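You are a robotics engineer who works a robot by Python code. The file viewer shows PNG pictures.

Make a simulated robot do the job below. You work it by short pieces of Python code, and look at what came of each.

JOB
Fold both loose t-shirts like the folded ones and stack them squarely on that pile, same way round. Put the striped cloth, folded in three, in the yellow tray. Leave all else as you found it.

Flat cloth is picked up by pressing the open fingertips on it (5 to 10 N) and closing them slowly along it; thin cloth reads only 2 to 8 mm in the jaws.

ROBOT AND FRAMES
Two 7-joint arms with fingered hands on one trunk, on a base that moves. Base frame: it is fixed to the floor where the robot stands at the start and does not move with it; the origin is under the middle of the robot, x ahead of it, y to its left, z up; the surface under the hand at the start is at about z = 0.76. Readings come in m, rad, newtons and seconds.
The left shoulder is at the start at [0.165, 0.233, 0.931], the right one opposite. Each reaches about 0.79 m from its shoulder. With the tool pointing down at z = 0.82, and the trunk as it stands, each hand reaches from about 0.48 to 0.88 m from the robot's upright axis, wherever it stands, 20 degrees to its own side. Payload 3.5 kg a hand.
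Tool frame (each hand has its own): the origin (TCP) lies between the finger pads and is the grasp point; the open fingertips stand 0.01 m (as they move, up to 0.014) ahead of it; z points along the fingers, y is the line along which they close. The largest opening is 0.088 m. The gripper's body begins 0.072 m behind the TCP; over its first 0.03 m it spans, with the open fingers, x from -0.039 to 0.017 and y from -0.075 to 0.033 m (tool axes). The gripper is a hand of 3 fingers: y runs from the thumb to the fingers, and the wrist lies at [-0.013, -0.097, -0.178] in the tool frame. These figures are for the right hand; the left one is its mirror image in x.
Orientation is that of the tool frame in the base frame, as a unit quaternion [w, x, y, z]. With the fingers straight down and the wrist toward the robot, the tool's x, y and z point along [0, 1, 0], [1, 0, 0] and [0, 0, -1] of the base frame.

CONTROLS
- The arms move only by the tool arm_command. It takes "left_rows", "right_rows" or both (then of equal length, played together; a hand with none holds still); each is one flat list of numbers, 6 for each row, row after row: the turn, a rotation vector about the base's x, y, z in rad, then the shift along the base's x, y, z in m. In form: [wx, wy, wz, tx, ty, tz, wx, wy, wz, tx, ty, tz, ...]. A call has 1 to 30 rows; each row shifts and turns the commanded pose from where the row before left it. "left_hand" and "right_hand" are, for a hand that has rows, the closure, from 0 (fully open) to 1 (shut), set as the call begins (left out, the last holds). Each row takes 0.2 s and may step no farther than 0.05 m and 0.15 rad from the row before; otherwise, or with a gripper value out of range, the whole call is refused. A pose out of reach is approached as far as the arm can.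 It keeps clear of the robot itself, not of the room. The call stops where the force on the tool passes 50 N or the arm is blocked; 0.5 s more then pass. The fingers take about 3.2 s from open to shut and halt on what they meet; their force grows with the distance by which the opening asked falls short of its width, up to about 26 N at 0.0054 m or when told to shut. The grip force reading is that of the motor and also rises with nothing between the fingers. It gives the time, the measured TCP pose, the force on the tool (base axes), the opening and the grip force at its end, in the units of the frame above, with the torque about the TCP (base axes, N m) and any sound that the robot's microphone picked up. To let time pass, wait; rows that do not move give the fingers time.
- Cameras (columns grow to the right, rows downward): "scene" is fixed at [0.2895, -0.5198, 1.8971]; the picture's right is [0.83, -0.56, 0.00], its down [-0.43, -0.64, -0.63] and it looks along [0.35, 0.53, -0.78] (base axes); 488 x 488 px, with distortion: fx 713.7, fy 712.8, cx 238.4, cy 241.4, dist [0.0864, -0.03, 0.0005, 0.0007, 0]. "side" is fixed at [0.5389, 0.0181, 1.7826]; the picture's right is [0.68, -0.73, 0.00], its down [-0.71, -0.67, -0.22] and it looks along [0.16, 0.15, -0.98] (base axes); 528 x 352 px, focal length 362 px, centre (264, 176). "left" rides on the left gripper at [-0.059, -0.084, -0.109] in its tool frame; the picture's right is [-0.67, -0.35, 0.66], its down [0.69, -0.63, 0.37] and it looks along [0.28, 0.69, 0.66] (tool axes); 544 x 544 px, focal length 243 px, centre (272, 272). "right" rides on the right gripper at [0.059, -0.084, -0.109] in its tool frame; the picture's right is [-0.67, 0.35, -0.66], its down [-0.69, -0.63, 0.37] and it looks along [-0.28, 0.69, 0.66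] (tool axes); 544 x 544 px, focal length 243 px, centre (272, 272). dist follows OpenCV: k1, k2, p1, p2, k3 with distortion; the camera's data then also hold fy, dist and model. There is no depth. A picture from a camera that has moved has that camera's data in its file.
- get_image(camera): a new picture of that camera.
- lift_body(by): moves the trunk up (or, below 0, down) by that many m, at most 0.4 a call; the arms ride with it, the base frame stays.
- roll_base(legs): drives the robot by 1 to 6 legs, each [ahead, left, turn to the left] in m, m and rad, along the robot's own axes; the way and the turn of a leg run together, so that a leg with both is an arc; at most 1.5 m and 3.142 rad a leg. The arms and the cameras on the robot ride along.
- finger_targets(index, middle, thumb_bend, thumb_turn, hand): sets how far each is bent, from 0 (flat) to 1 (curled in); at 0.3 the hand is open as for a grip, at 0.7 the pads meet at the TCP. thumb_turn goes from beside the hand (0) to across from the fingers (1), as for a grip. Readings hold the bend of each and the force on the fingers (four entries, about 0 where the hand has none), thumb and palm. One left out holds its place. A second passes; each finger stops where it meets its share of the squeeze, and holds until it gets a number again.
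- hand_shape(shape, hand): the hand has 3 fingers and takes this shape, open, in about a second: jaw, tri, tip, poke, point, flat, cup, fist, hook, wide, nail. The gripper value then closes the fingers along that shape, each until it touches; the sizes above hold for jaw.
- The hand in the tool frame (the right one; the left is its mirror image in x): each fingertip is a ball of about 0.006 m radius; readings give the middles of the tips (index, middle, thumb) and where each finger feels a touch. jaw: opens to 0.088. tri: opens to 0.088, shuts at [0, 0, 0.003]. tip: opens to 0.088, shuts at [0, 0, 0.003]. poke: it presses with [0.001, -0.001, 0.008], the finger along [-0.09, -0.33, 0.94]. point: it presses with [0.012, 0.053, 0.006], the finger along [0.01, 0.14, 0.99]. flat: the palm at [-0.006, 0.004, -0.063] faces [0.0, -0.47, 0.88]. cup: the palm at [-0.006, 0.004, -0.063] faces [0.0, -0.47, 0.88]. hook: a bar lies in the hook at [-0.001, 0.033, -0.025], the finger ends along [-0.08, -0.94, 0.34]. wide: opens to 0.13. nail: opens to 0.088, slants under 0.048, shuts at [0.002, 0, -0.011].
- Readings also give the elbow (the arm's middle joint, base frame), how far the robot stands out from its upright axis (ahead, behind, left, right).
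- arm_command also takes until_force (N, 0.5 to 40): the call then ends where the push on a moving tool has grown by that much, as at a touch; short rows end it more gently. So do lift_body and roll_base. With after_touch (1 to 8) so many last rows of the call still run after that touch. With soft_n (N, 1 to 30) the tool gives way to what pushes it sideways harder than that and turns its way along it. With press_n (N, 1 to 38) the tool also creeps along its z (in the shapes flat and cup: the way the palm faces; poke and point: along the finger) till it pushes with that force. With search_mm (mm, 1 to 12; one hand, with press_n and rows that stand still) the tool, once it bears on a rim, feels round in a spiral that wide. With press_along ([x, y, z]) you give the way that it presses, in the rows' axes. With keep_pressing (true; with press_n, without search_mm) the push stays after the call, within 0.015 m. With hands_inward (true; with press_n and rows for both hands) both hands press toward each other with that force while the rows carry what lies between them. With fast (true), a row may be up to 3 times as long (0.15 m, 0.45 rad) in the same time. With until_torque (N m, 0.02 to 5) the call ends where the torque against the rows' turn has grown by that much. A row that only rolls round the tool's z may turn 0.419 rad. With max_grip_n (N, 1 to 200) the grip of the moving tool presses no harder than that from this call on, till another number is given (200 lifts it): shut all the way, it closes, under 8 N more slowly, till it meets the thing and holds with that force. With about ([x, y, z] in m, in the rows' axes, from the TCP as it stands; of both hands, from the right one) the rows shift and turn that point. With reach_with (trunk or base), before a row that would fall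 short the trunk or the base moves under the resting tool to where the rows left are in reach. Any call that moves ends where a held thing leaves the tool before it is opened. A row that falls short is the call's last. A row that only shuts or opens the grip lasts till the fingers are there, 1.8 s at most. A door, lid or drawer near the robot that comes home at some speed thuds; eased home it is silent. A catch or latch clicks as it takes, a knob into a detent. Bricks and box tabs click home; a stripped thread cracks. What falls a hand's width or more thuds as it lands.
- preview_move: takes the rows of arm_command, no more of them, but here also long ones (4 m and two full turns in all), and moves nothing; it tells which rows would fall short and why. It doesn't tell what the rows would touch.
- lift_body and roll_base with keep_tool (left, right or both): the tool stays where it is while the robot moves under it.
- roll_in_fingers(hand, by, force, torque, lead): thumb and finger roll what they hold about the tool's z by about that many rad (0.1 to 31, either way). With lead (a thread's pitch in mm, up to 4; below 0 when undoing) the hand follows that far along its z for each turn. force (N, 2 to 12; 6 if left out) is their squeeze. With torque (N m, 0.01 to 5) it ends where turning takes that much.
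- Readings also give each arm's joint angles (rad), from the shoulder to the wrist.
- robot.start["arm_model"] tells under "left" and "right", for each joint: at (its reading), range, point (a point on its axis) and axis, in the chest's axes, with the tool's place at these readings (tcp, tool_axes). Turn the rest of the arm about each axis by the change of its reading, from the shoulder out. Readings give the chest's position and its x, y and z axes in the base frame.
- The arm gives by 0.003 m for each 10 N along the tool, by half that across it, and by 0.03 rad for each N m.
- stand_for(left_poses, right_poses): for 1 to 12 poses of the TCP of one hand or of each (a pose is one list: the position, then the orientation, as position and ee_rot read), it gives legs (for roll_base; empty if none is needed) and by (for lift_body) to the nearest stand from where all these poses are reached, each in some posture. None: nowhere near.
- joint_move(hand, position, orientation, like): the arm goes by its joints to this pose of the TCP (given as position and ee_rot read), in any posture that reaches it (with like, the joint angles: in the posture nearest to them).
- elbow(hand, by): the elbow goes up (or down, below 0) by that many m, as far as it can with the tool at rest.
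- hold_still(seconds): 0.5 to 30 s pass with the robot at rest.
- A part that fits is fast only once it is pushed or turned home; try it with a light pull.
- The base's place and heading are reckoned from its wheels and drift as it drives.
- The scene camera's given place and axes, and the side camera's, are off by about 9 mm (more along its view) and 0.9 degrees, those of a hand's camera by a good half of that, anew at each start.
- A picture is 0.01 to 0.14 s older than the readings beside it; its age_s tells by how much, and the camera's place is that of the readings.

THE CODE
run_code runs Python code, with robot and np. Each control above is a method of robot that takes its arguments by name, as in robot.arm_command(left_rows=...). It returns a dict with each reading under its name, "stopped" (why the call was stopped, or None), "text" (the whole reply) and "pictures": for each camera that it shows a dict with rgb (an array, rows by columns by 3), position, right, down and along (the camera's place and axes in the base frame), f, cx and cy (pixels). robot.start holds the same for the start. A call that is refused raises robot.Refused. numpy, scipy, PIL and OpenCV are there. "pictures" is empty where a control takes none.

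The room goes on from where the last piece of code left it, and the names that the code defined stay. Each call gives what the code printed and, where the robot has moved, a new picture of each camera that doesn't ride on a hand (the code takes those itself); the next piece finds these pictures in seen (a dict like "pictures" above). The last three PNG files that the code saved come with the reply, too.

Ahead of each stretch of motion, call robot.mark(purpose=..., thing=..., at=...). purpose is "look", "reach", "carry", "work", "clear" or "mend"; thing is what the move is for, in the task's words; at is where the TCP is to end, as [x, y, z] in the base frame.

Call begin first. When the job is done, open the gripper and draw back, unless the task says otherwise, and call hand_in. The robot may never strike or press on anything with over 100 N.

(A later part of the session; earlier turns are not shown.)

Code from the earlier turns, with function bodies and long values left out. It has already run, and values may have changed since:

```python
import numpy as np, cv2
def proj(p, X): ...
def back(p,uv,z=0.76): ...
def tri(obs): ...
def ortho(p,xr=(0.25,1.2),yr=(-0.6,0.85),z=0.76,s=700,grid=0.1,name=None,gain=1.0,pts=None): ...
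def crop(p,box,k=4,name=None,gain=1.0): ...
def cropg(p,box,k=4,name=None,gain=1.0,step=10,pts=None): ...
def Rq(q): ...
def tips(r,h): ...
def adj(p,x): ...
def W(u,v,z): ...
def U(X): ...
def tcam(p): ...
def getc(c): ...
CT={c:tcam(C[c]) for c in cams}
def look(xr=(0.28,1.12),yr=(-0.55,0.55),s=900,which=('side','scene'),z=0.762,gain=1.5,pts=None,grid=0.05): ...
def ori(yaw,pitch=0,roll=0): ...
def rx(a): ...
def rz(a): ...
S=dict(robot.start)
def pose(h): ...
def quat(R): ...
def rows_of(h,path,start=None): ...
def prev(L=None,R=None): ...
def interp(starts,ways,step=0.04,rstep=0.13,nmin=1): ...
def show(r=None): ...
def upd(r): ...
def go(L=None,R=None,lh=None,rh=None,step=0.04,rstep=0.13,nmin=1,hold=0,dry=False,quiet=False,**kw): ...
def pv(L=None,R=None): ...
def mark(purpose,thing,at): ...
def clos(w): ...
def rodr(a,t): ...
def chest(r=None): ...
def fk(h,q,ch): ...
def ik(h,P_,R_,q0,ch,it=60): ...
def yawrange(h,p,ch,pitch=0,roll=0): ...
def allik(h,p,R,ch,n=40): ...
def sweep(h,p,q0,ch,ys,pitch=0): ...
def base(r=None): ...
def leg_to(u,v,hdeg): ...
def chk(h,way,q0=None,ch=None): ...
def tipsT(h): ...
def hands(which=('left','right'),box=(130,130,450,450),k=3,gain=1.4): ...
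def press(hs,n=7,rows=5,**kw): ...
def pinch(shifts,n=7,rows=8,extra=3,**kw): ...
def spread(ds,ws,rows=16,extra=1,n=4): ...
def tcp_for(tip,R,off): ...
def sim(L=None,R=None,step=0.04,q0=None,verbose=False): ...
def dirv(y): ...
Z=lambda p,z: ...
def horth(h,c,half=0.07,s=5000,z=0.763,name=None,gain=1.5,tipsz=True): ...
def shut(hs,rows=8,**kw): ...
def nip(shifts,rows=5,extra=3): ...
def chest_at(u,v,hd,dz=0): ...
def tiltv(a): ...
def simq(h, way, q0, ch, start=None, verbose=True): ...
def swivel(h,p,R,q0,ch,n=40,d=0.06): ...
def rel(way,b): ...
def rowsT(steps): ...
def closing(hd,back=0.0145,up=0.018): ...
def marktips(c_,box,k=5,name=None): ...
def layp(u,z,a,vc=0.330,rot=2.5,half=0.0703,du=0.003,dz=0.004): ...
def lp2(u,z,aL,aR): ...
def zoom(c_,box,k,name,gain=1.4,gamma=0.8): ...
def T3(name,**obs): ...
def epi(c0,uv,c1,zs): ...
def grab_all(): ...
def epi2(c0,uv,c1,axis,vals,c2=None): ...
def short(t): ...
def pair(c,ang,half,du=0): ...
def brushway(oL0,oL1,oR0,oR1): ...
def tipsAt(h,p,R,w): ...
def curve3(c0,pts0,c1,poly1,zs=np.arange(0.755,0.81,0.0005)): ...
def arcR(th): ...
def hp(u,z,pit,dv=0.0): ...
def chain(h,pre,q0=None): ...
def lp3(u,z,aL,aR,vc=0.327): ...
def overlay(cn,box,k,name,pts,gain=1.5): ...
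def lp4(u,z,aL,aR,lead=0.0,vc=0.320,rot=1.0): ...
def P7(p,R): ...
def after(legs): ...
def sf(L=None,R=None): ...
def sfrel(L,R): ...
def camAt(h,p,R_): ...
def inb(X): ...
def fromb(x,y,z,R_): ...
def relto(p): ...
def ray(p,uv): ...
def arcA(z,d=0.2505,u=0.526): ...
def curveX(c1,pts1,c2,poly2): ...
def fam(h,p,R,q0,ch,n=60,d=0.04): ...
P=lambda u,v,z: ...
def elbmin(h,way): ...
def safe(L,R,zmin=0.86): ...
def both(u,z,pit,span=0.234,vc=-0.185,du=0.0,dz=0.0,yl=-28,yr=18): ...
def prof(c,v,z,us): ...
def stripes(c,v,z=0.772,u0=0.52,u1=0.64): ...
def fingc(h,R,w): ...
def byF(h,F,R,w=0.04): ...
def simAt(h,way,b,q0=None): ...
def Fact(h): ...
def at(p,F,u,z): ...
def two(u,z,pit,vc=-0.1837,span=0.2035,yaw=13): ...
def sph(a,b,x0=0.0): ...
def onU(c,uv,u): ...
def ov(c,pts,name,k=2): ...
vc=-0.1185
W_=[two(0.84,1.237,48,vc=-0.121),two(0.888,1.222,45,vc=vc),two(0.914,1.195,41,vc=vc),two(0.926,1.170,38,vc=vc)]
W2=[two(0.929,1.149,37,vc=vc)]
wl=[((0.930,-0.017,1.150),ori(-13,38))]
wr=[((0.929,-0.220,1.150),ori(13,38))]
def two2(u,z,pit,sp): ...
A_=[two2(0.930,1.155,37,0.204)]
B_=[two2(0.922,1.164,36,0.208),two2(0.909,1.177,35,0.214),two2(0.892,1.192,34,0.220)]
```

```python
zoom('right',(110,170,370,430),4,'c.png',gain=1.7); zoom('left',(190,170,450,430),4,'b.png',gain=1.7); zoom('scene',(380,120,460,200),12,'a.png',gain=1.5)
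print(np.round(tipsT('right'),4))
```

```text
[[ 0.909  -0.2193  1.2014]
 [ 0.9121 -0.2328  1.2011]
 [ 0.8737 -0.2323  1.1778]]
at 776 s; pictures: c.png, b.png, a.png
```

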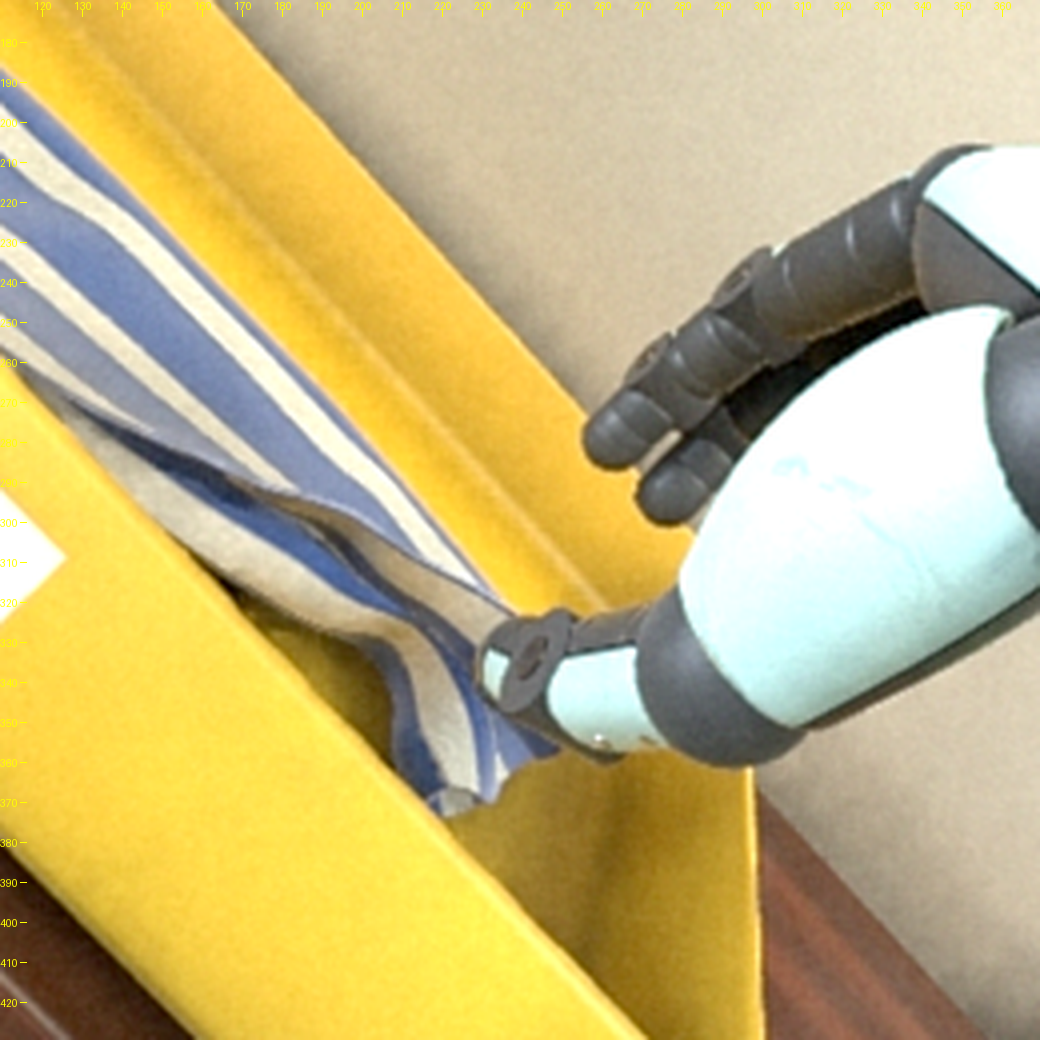

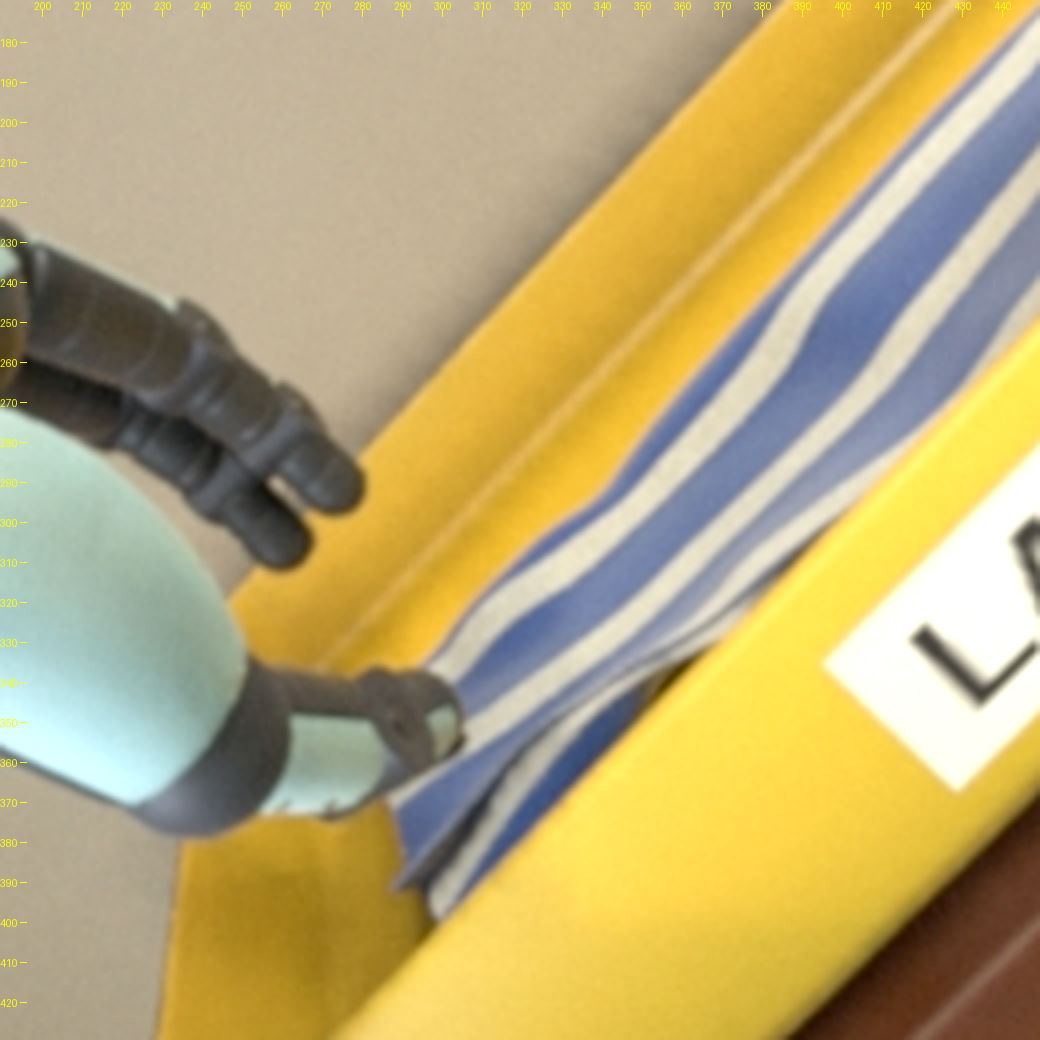

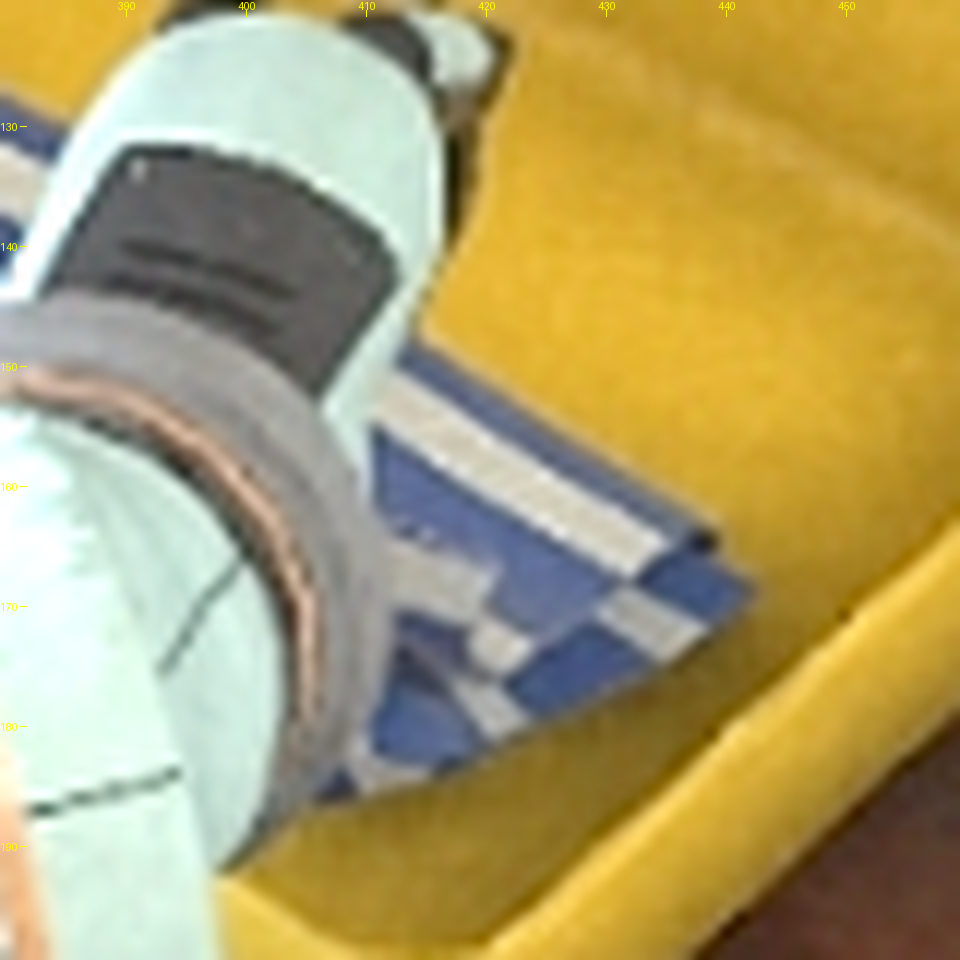

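```python
zoom('side',(385,70,445,125),16,'a.png',gain=1.5)
T3('arch',right=(207,325),side=(418,99.5))
E=curveX('right',[(165,283),(185,292),(200,297),(215,308),(232,319)],'side',[(385,93),(395,94.5),(405,95),(413,97),(420,100),(427,103)])
d=ray(CT['scene'],(420.5,167.5)); o=CT['scene']['position']
for z in (1.14,1.15,1.16,1.17):
    X=o+d*(z-o[2])/d[2]; print(np.round(X,3),np.round(np.ravel(proj(CT['right'],X+np.array([0.007,-0.007,0.005])))))
T3('nearRcorner',right=(218,372),scene=(405,186))
```

```text
arch [ 0.9167 -0.2187  1.1483] [0.0006 0.0006]
(165, 283) [ 0.9021 -0.1797  1.1546] 0.0002 [396.4  94.6]
(185, 292) [ 0.9063 -0.1921  1.1583] 0.0002 [404.3  95. ]
(200, 297) [ 0.9056 -0.2009  1.1638] 0.0001 [409.7  96.2]
(215, 308) [ 0.9062 -0.2128  1.166 ] 0.0002 [416.4  98.4]
(232, 319) [ 0.9046 -0.2253  1.1702] 0.0002 [423.4 101.4]
[ 0.939 -0.24   1.14 ] [240. 339.]
[ 0.929 -0.244  1.15 ] [250. 341.]
[ 0.919 -0.248  1.16 ] [261. 343.]
[ 0.909 -0.253  1.17 ] [274. 345.]
nearRcorner [ 0.8916 -0.2446  1.1426] [0.003 0.003]
at 776 s; pictures: a.png
```

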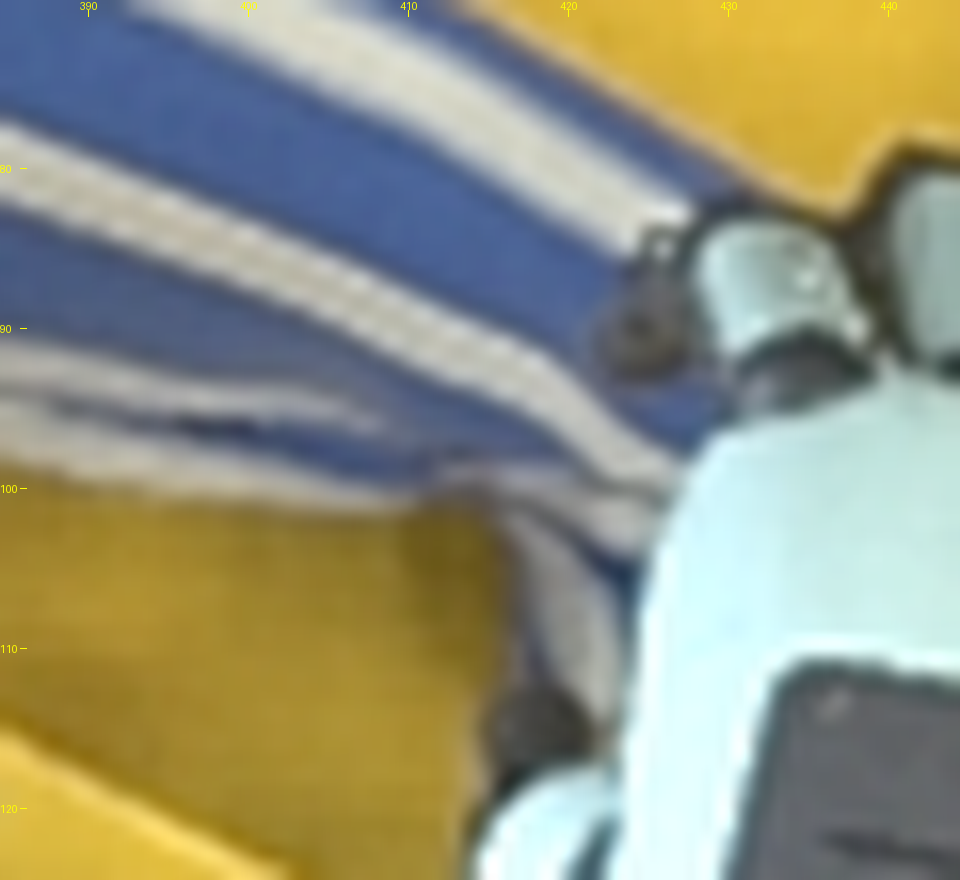

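```python
show()
print(base(), chest())
grab_all()
zoom('scene',(200,20,488,260),4,'a.png')
zoom('side',(255,0,495,160),5,'b.png')
zoom('right',(0,0,544,544),2,'c.png')
```

```text
t=775.9 stopped=None
 left: p=[ 0.8923 -0.0079  1.1913] F=[-0.3 -0.   0.3] w=0.0295 g=0.1 ff=[0.0, 0.0, 0.0, 0.1, 0.1, 0.0] elb=[0.508 0.133 1.107] q=[ 2.48  0.71 -0.97  0.61  1.5  -1.26  0.62]
 right: p=[ 0.8911 -0.2286  1.1919] F=[-0.6  0.8  0.4] w=0.0297 g=0.2 ff=[0.0, 0.1, 0.0, 0.1, 0.0, 0.1] elb=[ 0.511 -0.342  1.093] q=[ 2.42  0.55 -0.42  0.53  1.09 -1.37  0.51] ["left joints allow a turn about the tool's z of: [0.175, -0.524]", "right joints allow a turn about the tool's z of: [0.524, -0.175]", 'stops so far: 2']
(np.float64(0.0881032188729401), np.float64(-0.11885736335720562), np.float64(-0.7022242866349708)) (array([ 0.1938, -0.1171,  0.9362]), array([[ 0.8993,  0.0146,  0.437 ],
       [-0.0131,  0.9999, -0.0062],
       [-0.437 , -0.0001,  0.8995]]))
at 776 s; pictures: a.png, b.png, c.png
```

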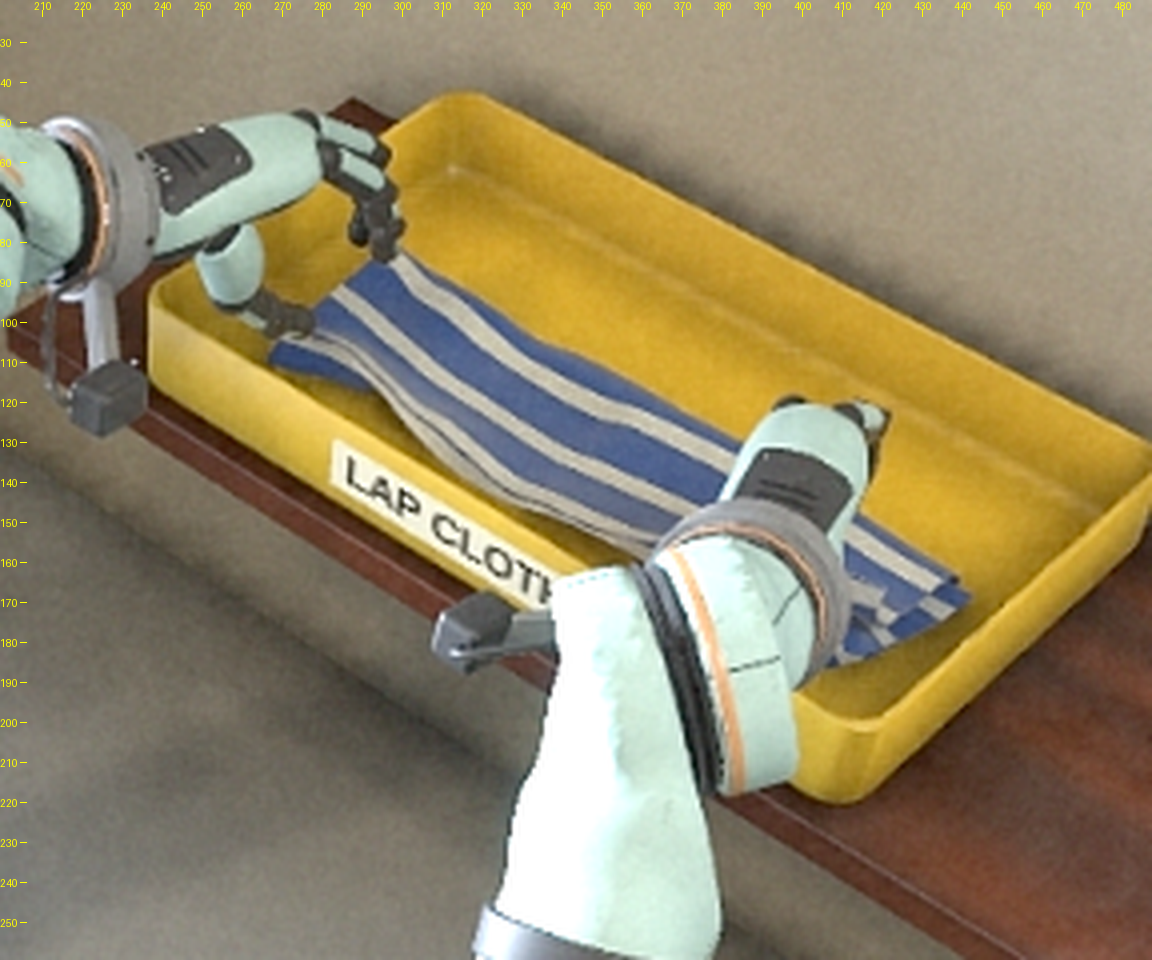

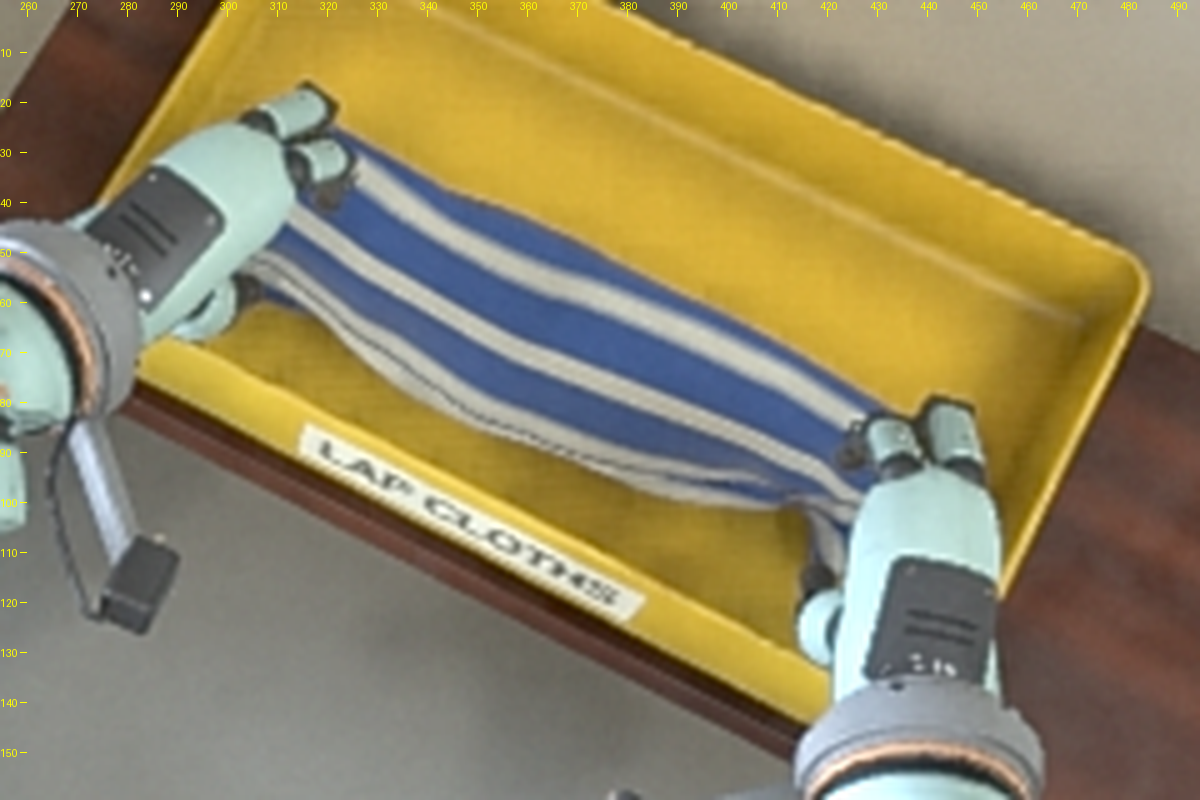

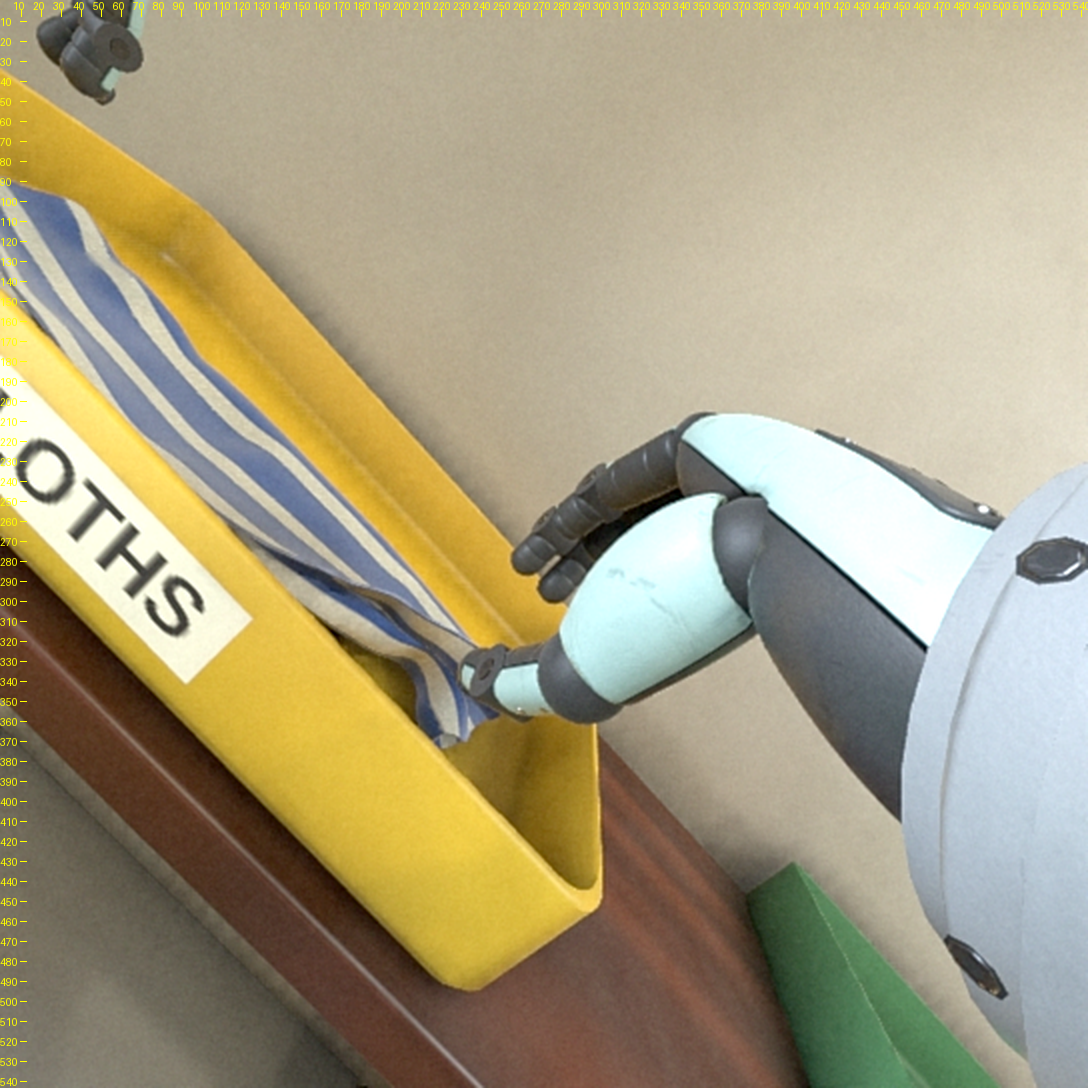

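```python
zoom('left',(0,0,544,544),2,'a.png')
zoom('right',(130,240,290,400),7,'b.png')
zoom('scene',(380,130,460,210),12,'c.png')
print({k:v for k,v in S.items() if 'right' in k})
```

```text
{'right_position': [0.9198, -0.0183, 1.1919], 'right_ee_rot': [0.155, 0.503, 0.813, 0.248], 'right_force': [-0.8, 0.6, 0.4], 'right_ft_torque': [-0.2, -0.04, 0.04], 'right_width': 0.0297, 'right_grip_force': 0.2, 'right_shape': 'jaw', 'right_bend': [0.56, 0.56, 0.56, 1.0], 'right_finger forces': [0.0, 0.1, 0.0, 0.1, 0.0, 0.1], 'right_fingertips': [[0.005, 0.0215, 0.003], [-0.0089, 0.0213, 0.0033], [0.0004, -0.0226, 0.0017]], 'right_joint angles': [2.421, 0.552, -0.422, 0.527, 1.087, -1.372, 0.51], 'right_elbow': [0.576, -0.216, 1.093], "right joints allow a turn about the tool's z of": [0.524, -0.175], 'right_mean force': [-0.89, 0.84, 0.83], 'right_touch': [None, [-0.0065, 0.0008, 0.0104], None], 'stopped in row 4 (right hand)': 'the held thing left the tool; the commanded pose is now the measured one', 'the right forearm leant on something, up to 37 N': '', 'stopped in row 5 (right hand)': 'the arm was blocked (forearm on something outside); the commanded pose is now the measured one', 'the right forearm leant on something, up to 9 N': ''}
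at 776 s; pictures: a.png, b.png, c.png
```

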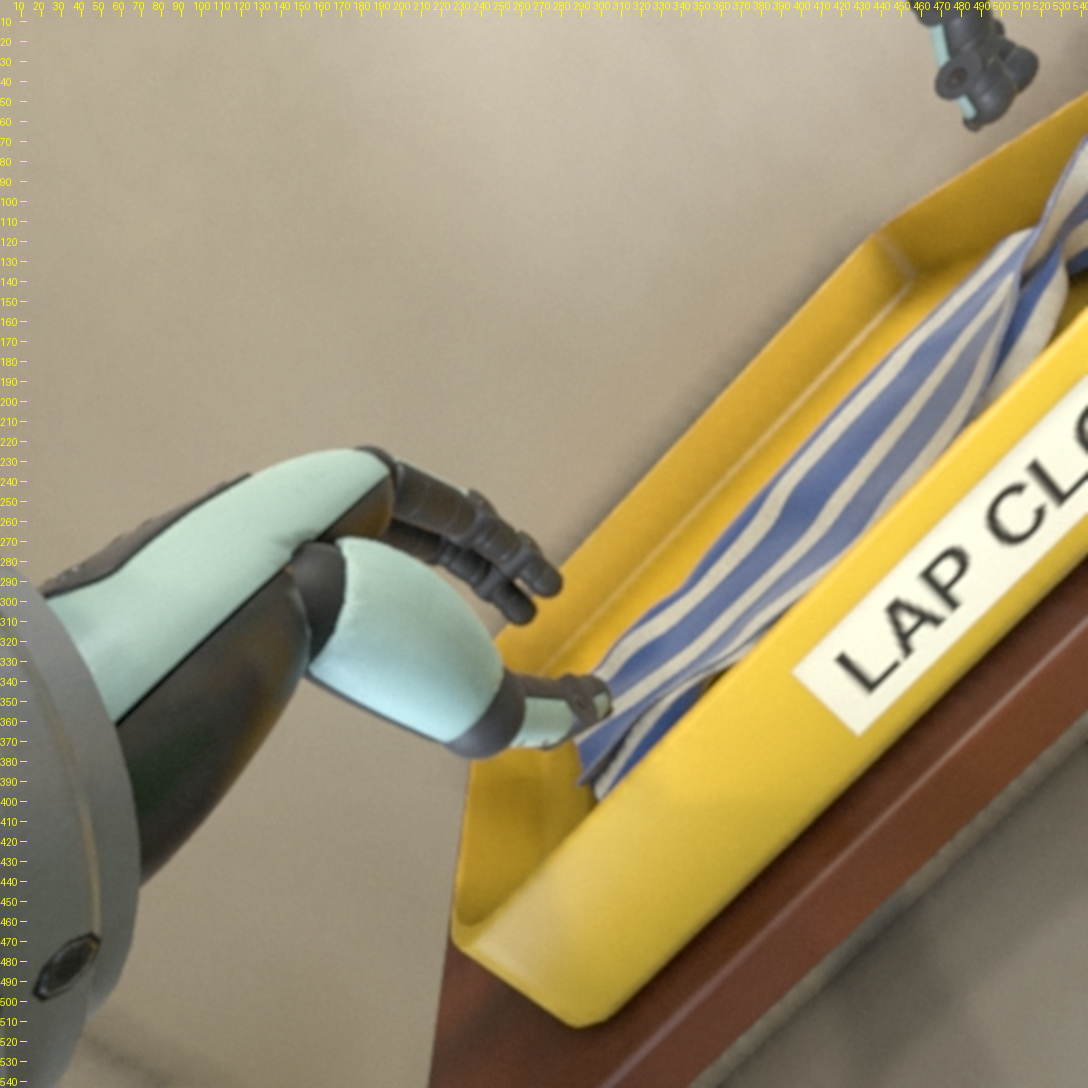

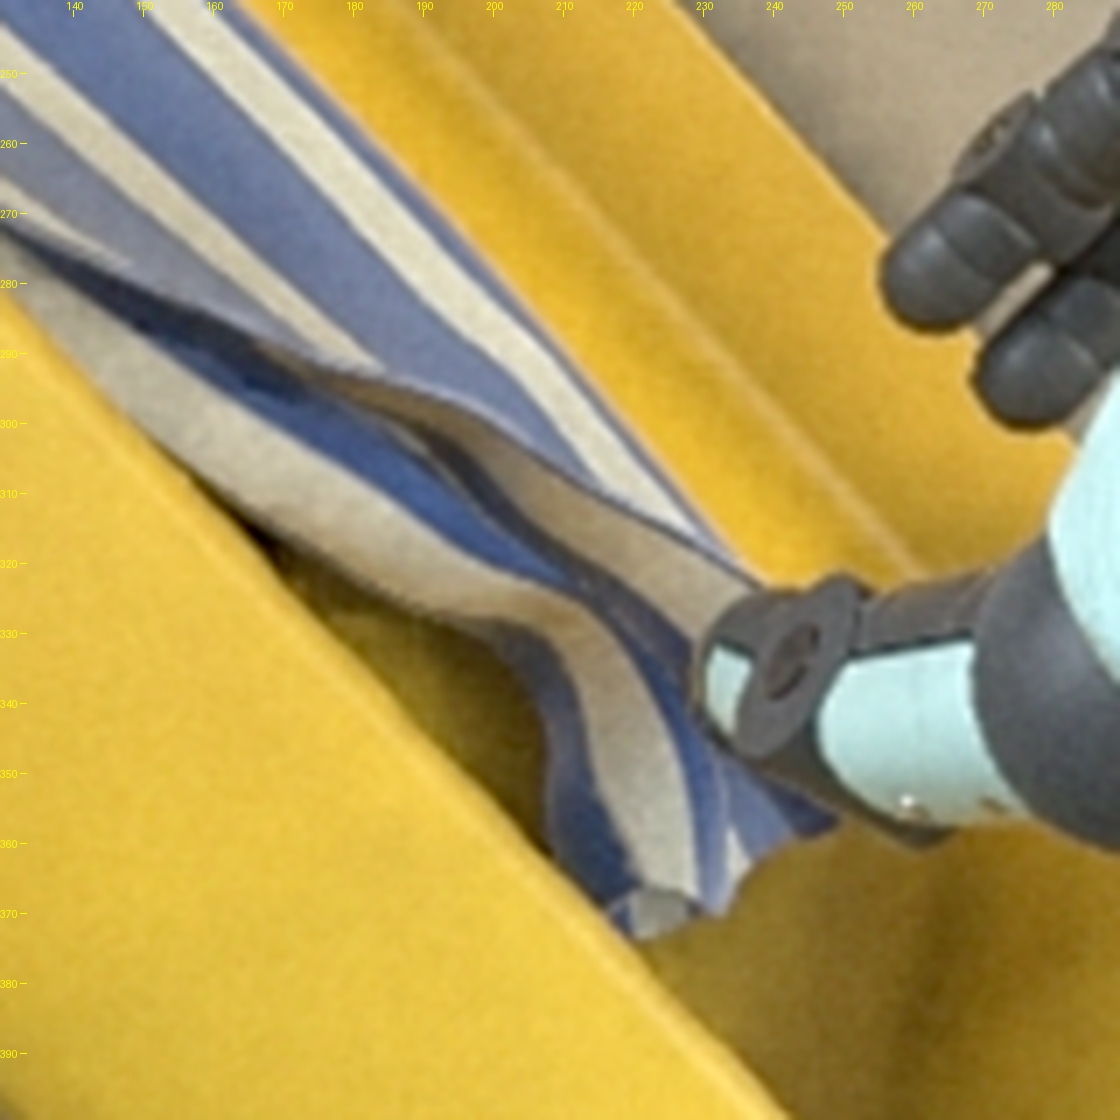

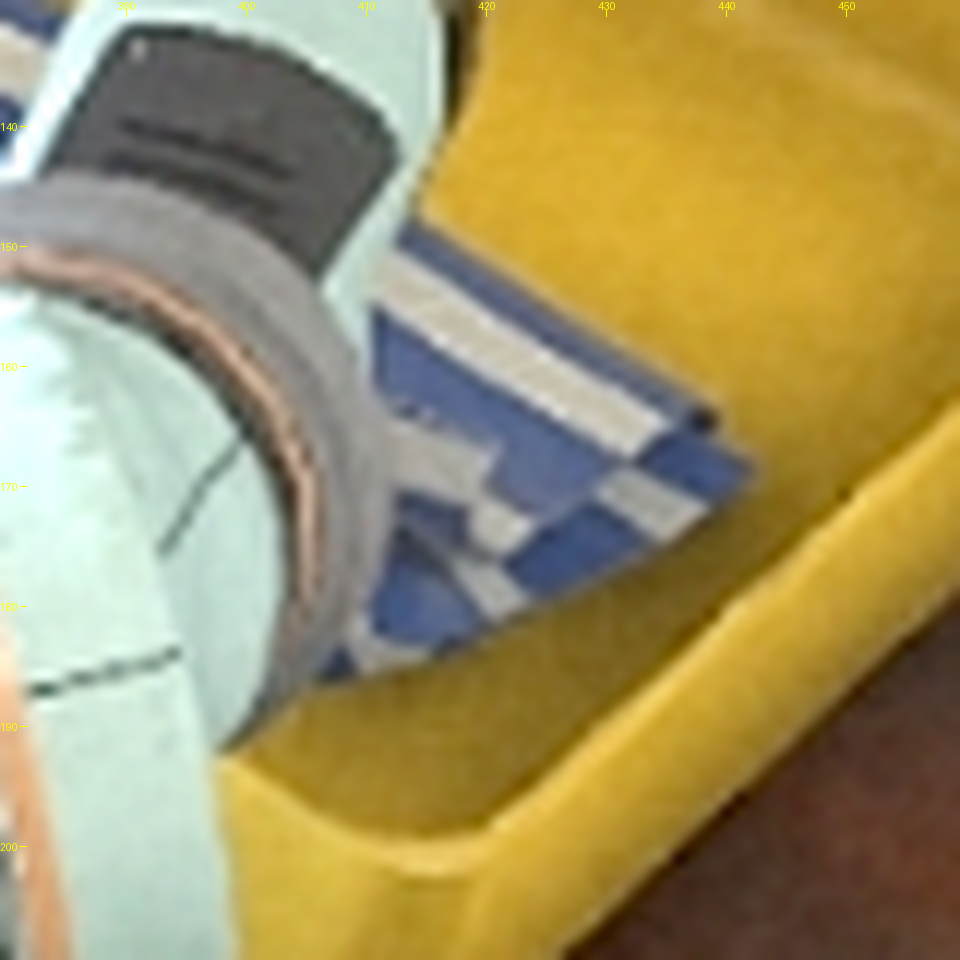

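```python
mark('work','striped cloth: stroke the raised flap corner flat',(0.885,-0.238,1.13))
r=upd(robot.finger_targets(thumb_bend=0.4,thumb_turn=0.0,hand='right')); show(r)
print(S['right_bend'],S['right_fingertips']); print(tipsT('right'))
grab_all()
zoom('right',(130,200,400,440),4,'a.png')
zoom('side',(380,60,495,160),9,'b.png')
zoom('left',(440,0,544,160),7,'c.png')
```

```text
t=777.1 stopped=None
 left: p=[ 0.8922 -0.0079  1.1914] F=[-0.4 -0.   0.2] w=0.0295 g=0.0 ff=[0.1, 0.0, 0.0, 0.0, 0.0, 0.0] elb=[0.508 0.133 1.107] q=[ 2.48  0.71 -0.97  0.61  1.5  -1.26  0.62]
 right: p=[ 0.891  -0.2286  1.1923] F=[1.6 0.6 2.5] w=0.0466 g=1.8 ff=[0.0, 0.1, 0.1, 0.0, 3.4, 0.0] elb=[ 0.51  -0.342  1.093] q=[ 2.42  0.55 -0.42  0.52  1.09 -1.37  0.51] ['stops so far: 2']
[0.56, 0.56, 0.39, 0.93] [[0.005, 0.0215, 0.003], [-0.0089, 0.0213, 0.0033], [0.0122, -0.0403, 0.0017]]
[[ 0.9089 -0.2192  1.2018]
 [ 0.9121 -0.2328  1.2015]
 [ 0.8566 -0.2242  1.1684]]
at 777 s; pictures: scene, side, a.png, b.png, c.png
```

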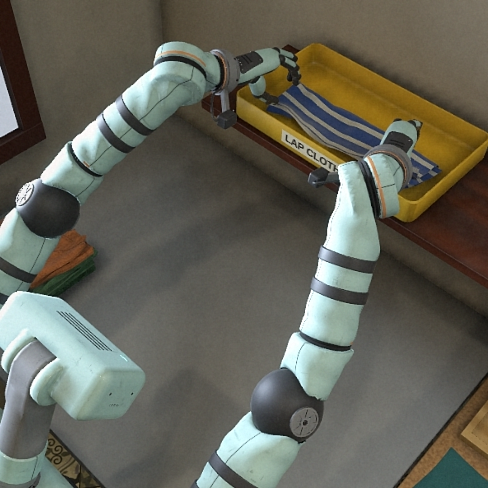

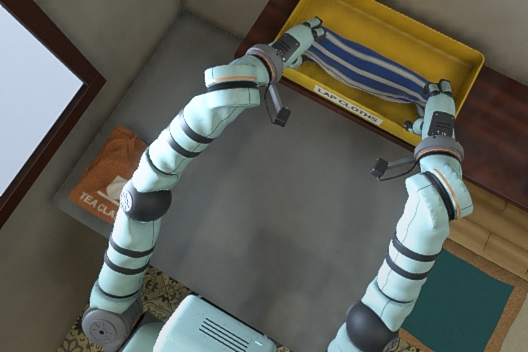

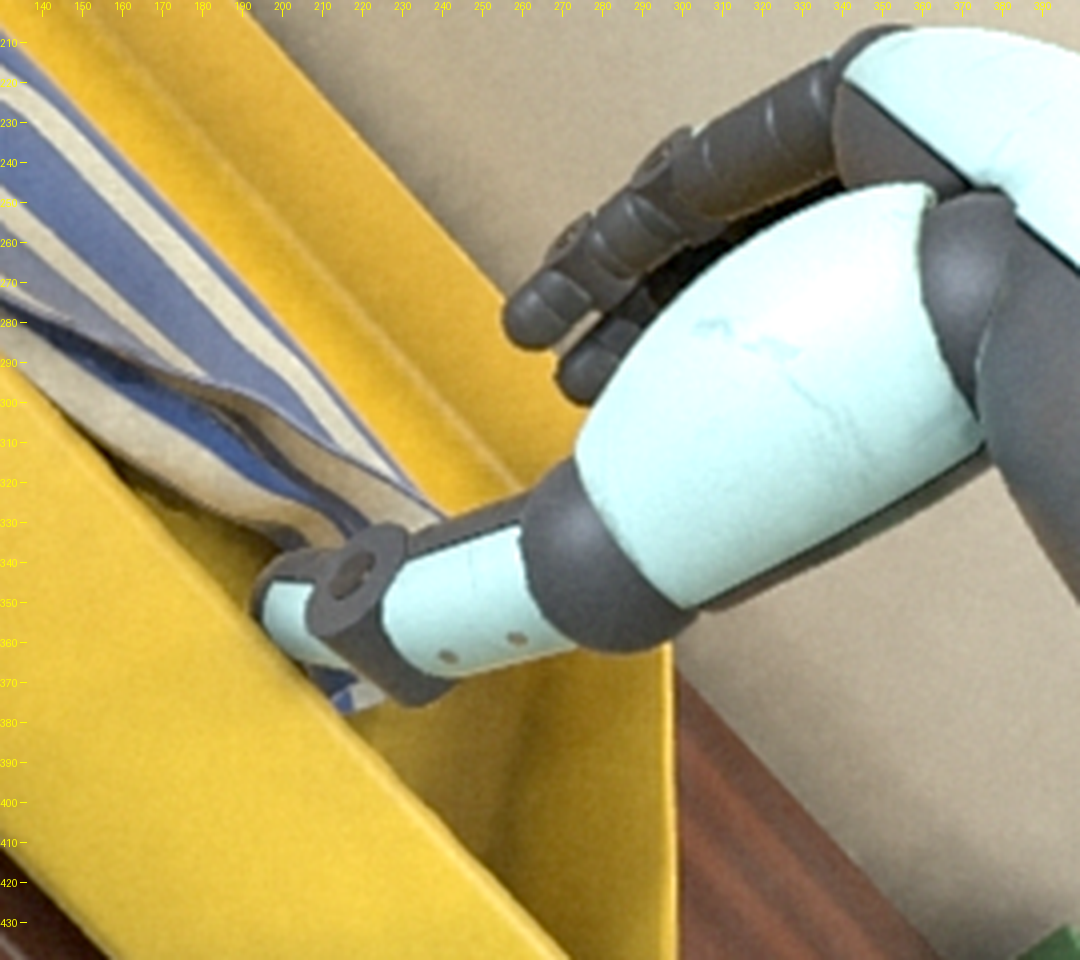

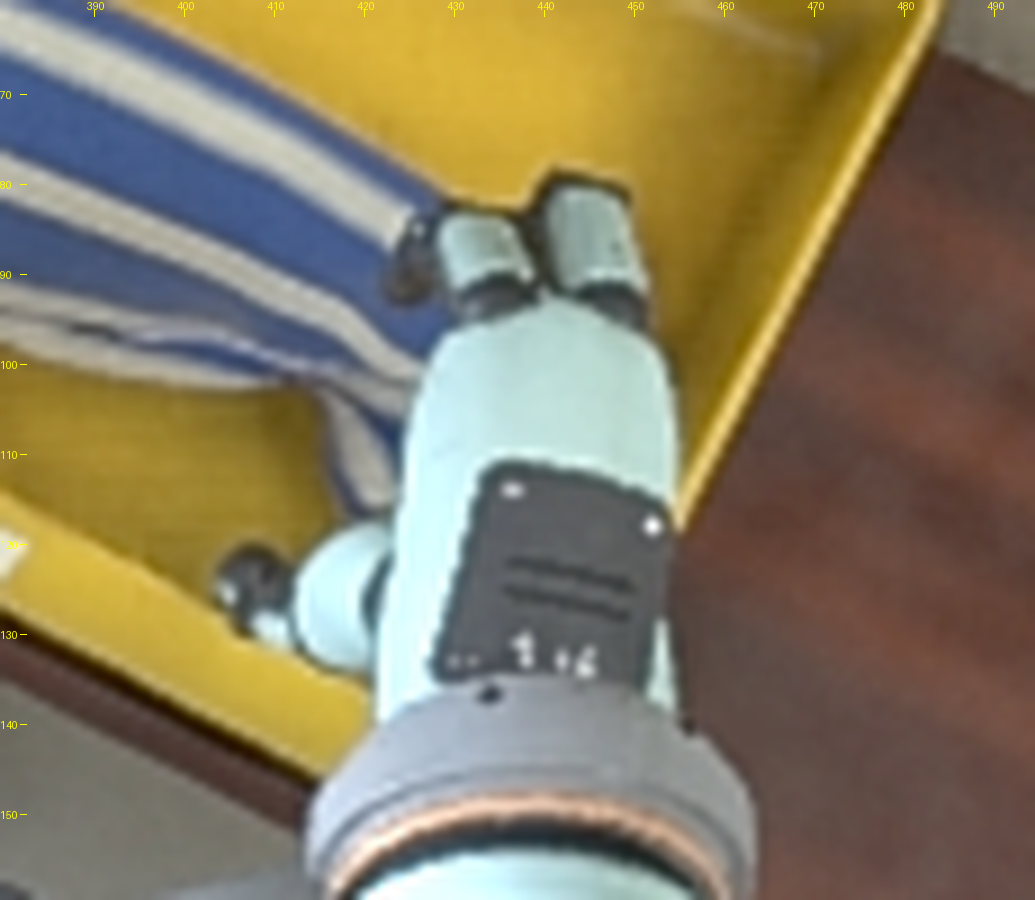

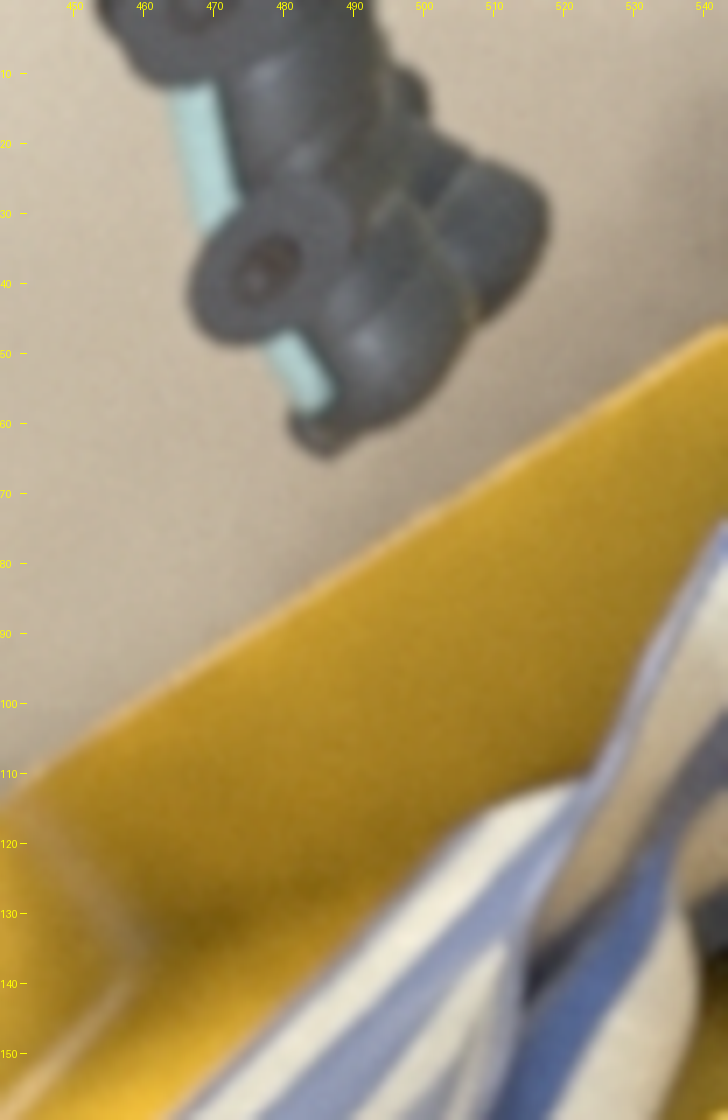

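```python
zoom('scene',(200,20,488,260),4,'a.png')
zoom('side',(255,0,495,160),5,'b.png')
print(r['text'])
```

```text
time: 777.1
left_position: [0.8703, 0.1968, 1.1914]
left_ee_rot: [0.209, 0.675, 0.677, 0.204]
left_force: [-0.4, -0.1, 0.2]
left_mean force: [-0.4, -0.1, 0.21]
left_ft_torque: [0.15, 0.0, 0.09]
left_width: 0.0295
left_grip_force: 0.0
left_shape: jaw
left_bend: [0.56, 0.56, 0.57, 1.0]
left_finger forces: [0.1, 0.0, 0.0, 0.0, 0.0, 0.0]
left_fingertips: [[-0.0056, 0.0214, 0.0022], [0.009, 0.0208, 0.0025], [-0.0005, -0.0212, 0.0018]]
left_joint angles: [2.485, 0.714, -0.97, 0.613, 1.501, -1.257, 0.618]
left_elbow: [0.464, 0.246, 1.107]
right_position: [0.9197, -0.0183, 1.1923]
right_ee_rot: [0.154, 0.503, 0.814, 0.248]
right_force: [1.4, 0.9, 2.5]
right_mean force: [0.26, 0.47, 1.29]
right_ft_torque: [-0.17, -0.03, 0.05]
right_width: 0.0466
right_grip_force: 1.8
right_shape: fingers
right_bend: [0.56, 0.56, 0.39, 0.93]
right_finger forces: [0.0, 0.1, 0.1, 0.0, 3.4, 0.0]
right_fingertips: [[0.005, 0.0215, 0.003], [-0.0089, 0.0213, 0.0033], [0.0122, -0.0403, 0.0017]]
right_touch: [-, -, [0.0134, -0.047, -0.0003]]
right_joint angles: [2.424, 0.55, -0.422, 0.52, 1.089, -1.37, 0.506]
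right_elbow: [0.575, -0.216, 1.093]
trunk travel left (down, up): [-0.04, 0.414]
robot x, y, heading: [0.1131, -0.0955, 0.219]
stands out: [0.84, 0.26, 0.33, 0.3]
chest position: [0.2155, -0.0695, 0.9362]
chest axes: [[0.8785, 0.1933, -0.4369], [-0.2151, 0.9766, -0.0003], [0.4267, 0.0942, 0.8995]]
stops so far: 2
at 777 s; pictures: a.png, b.png
```

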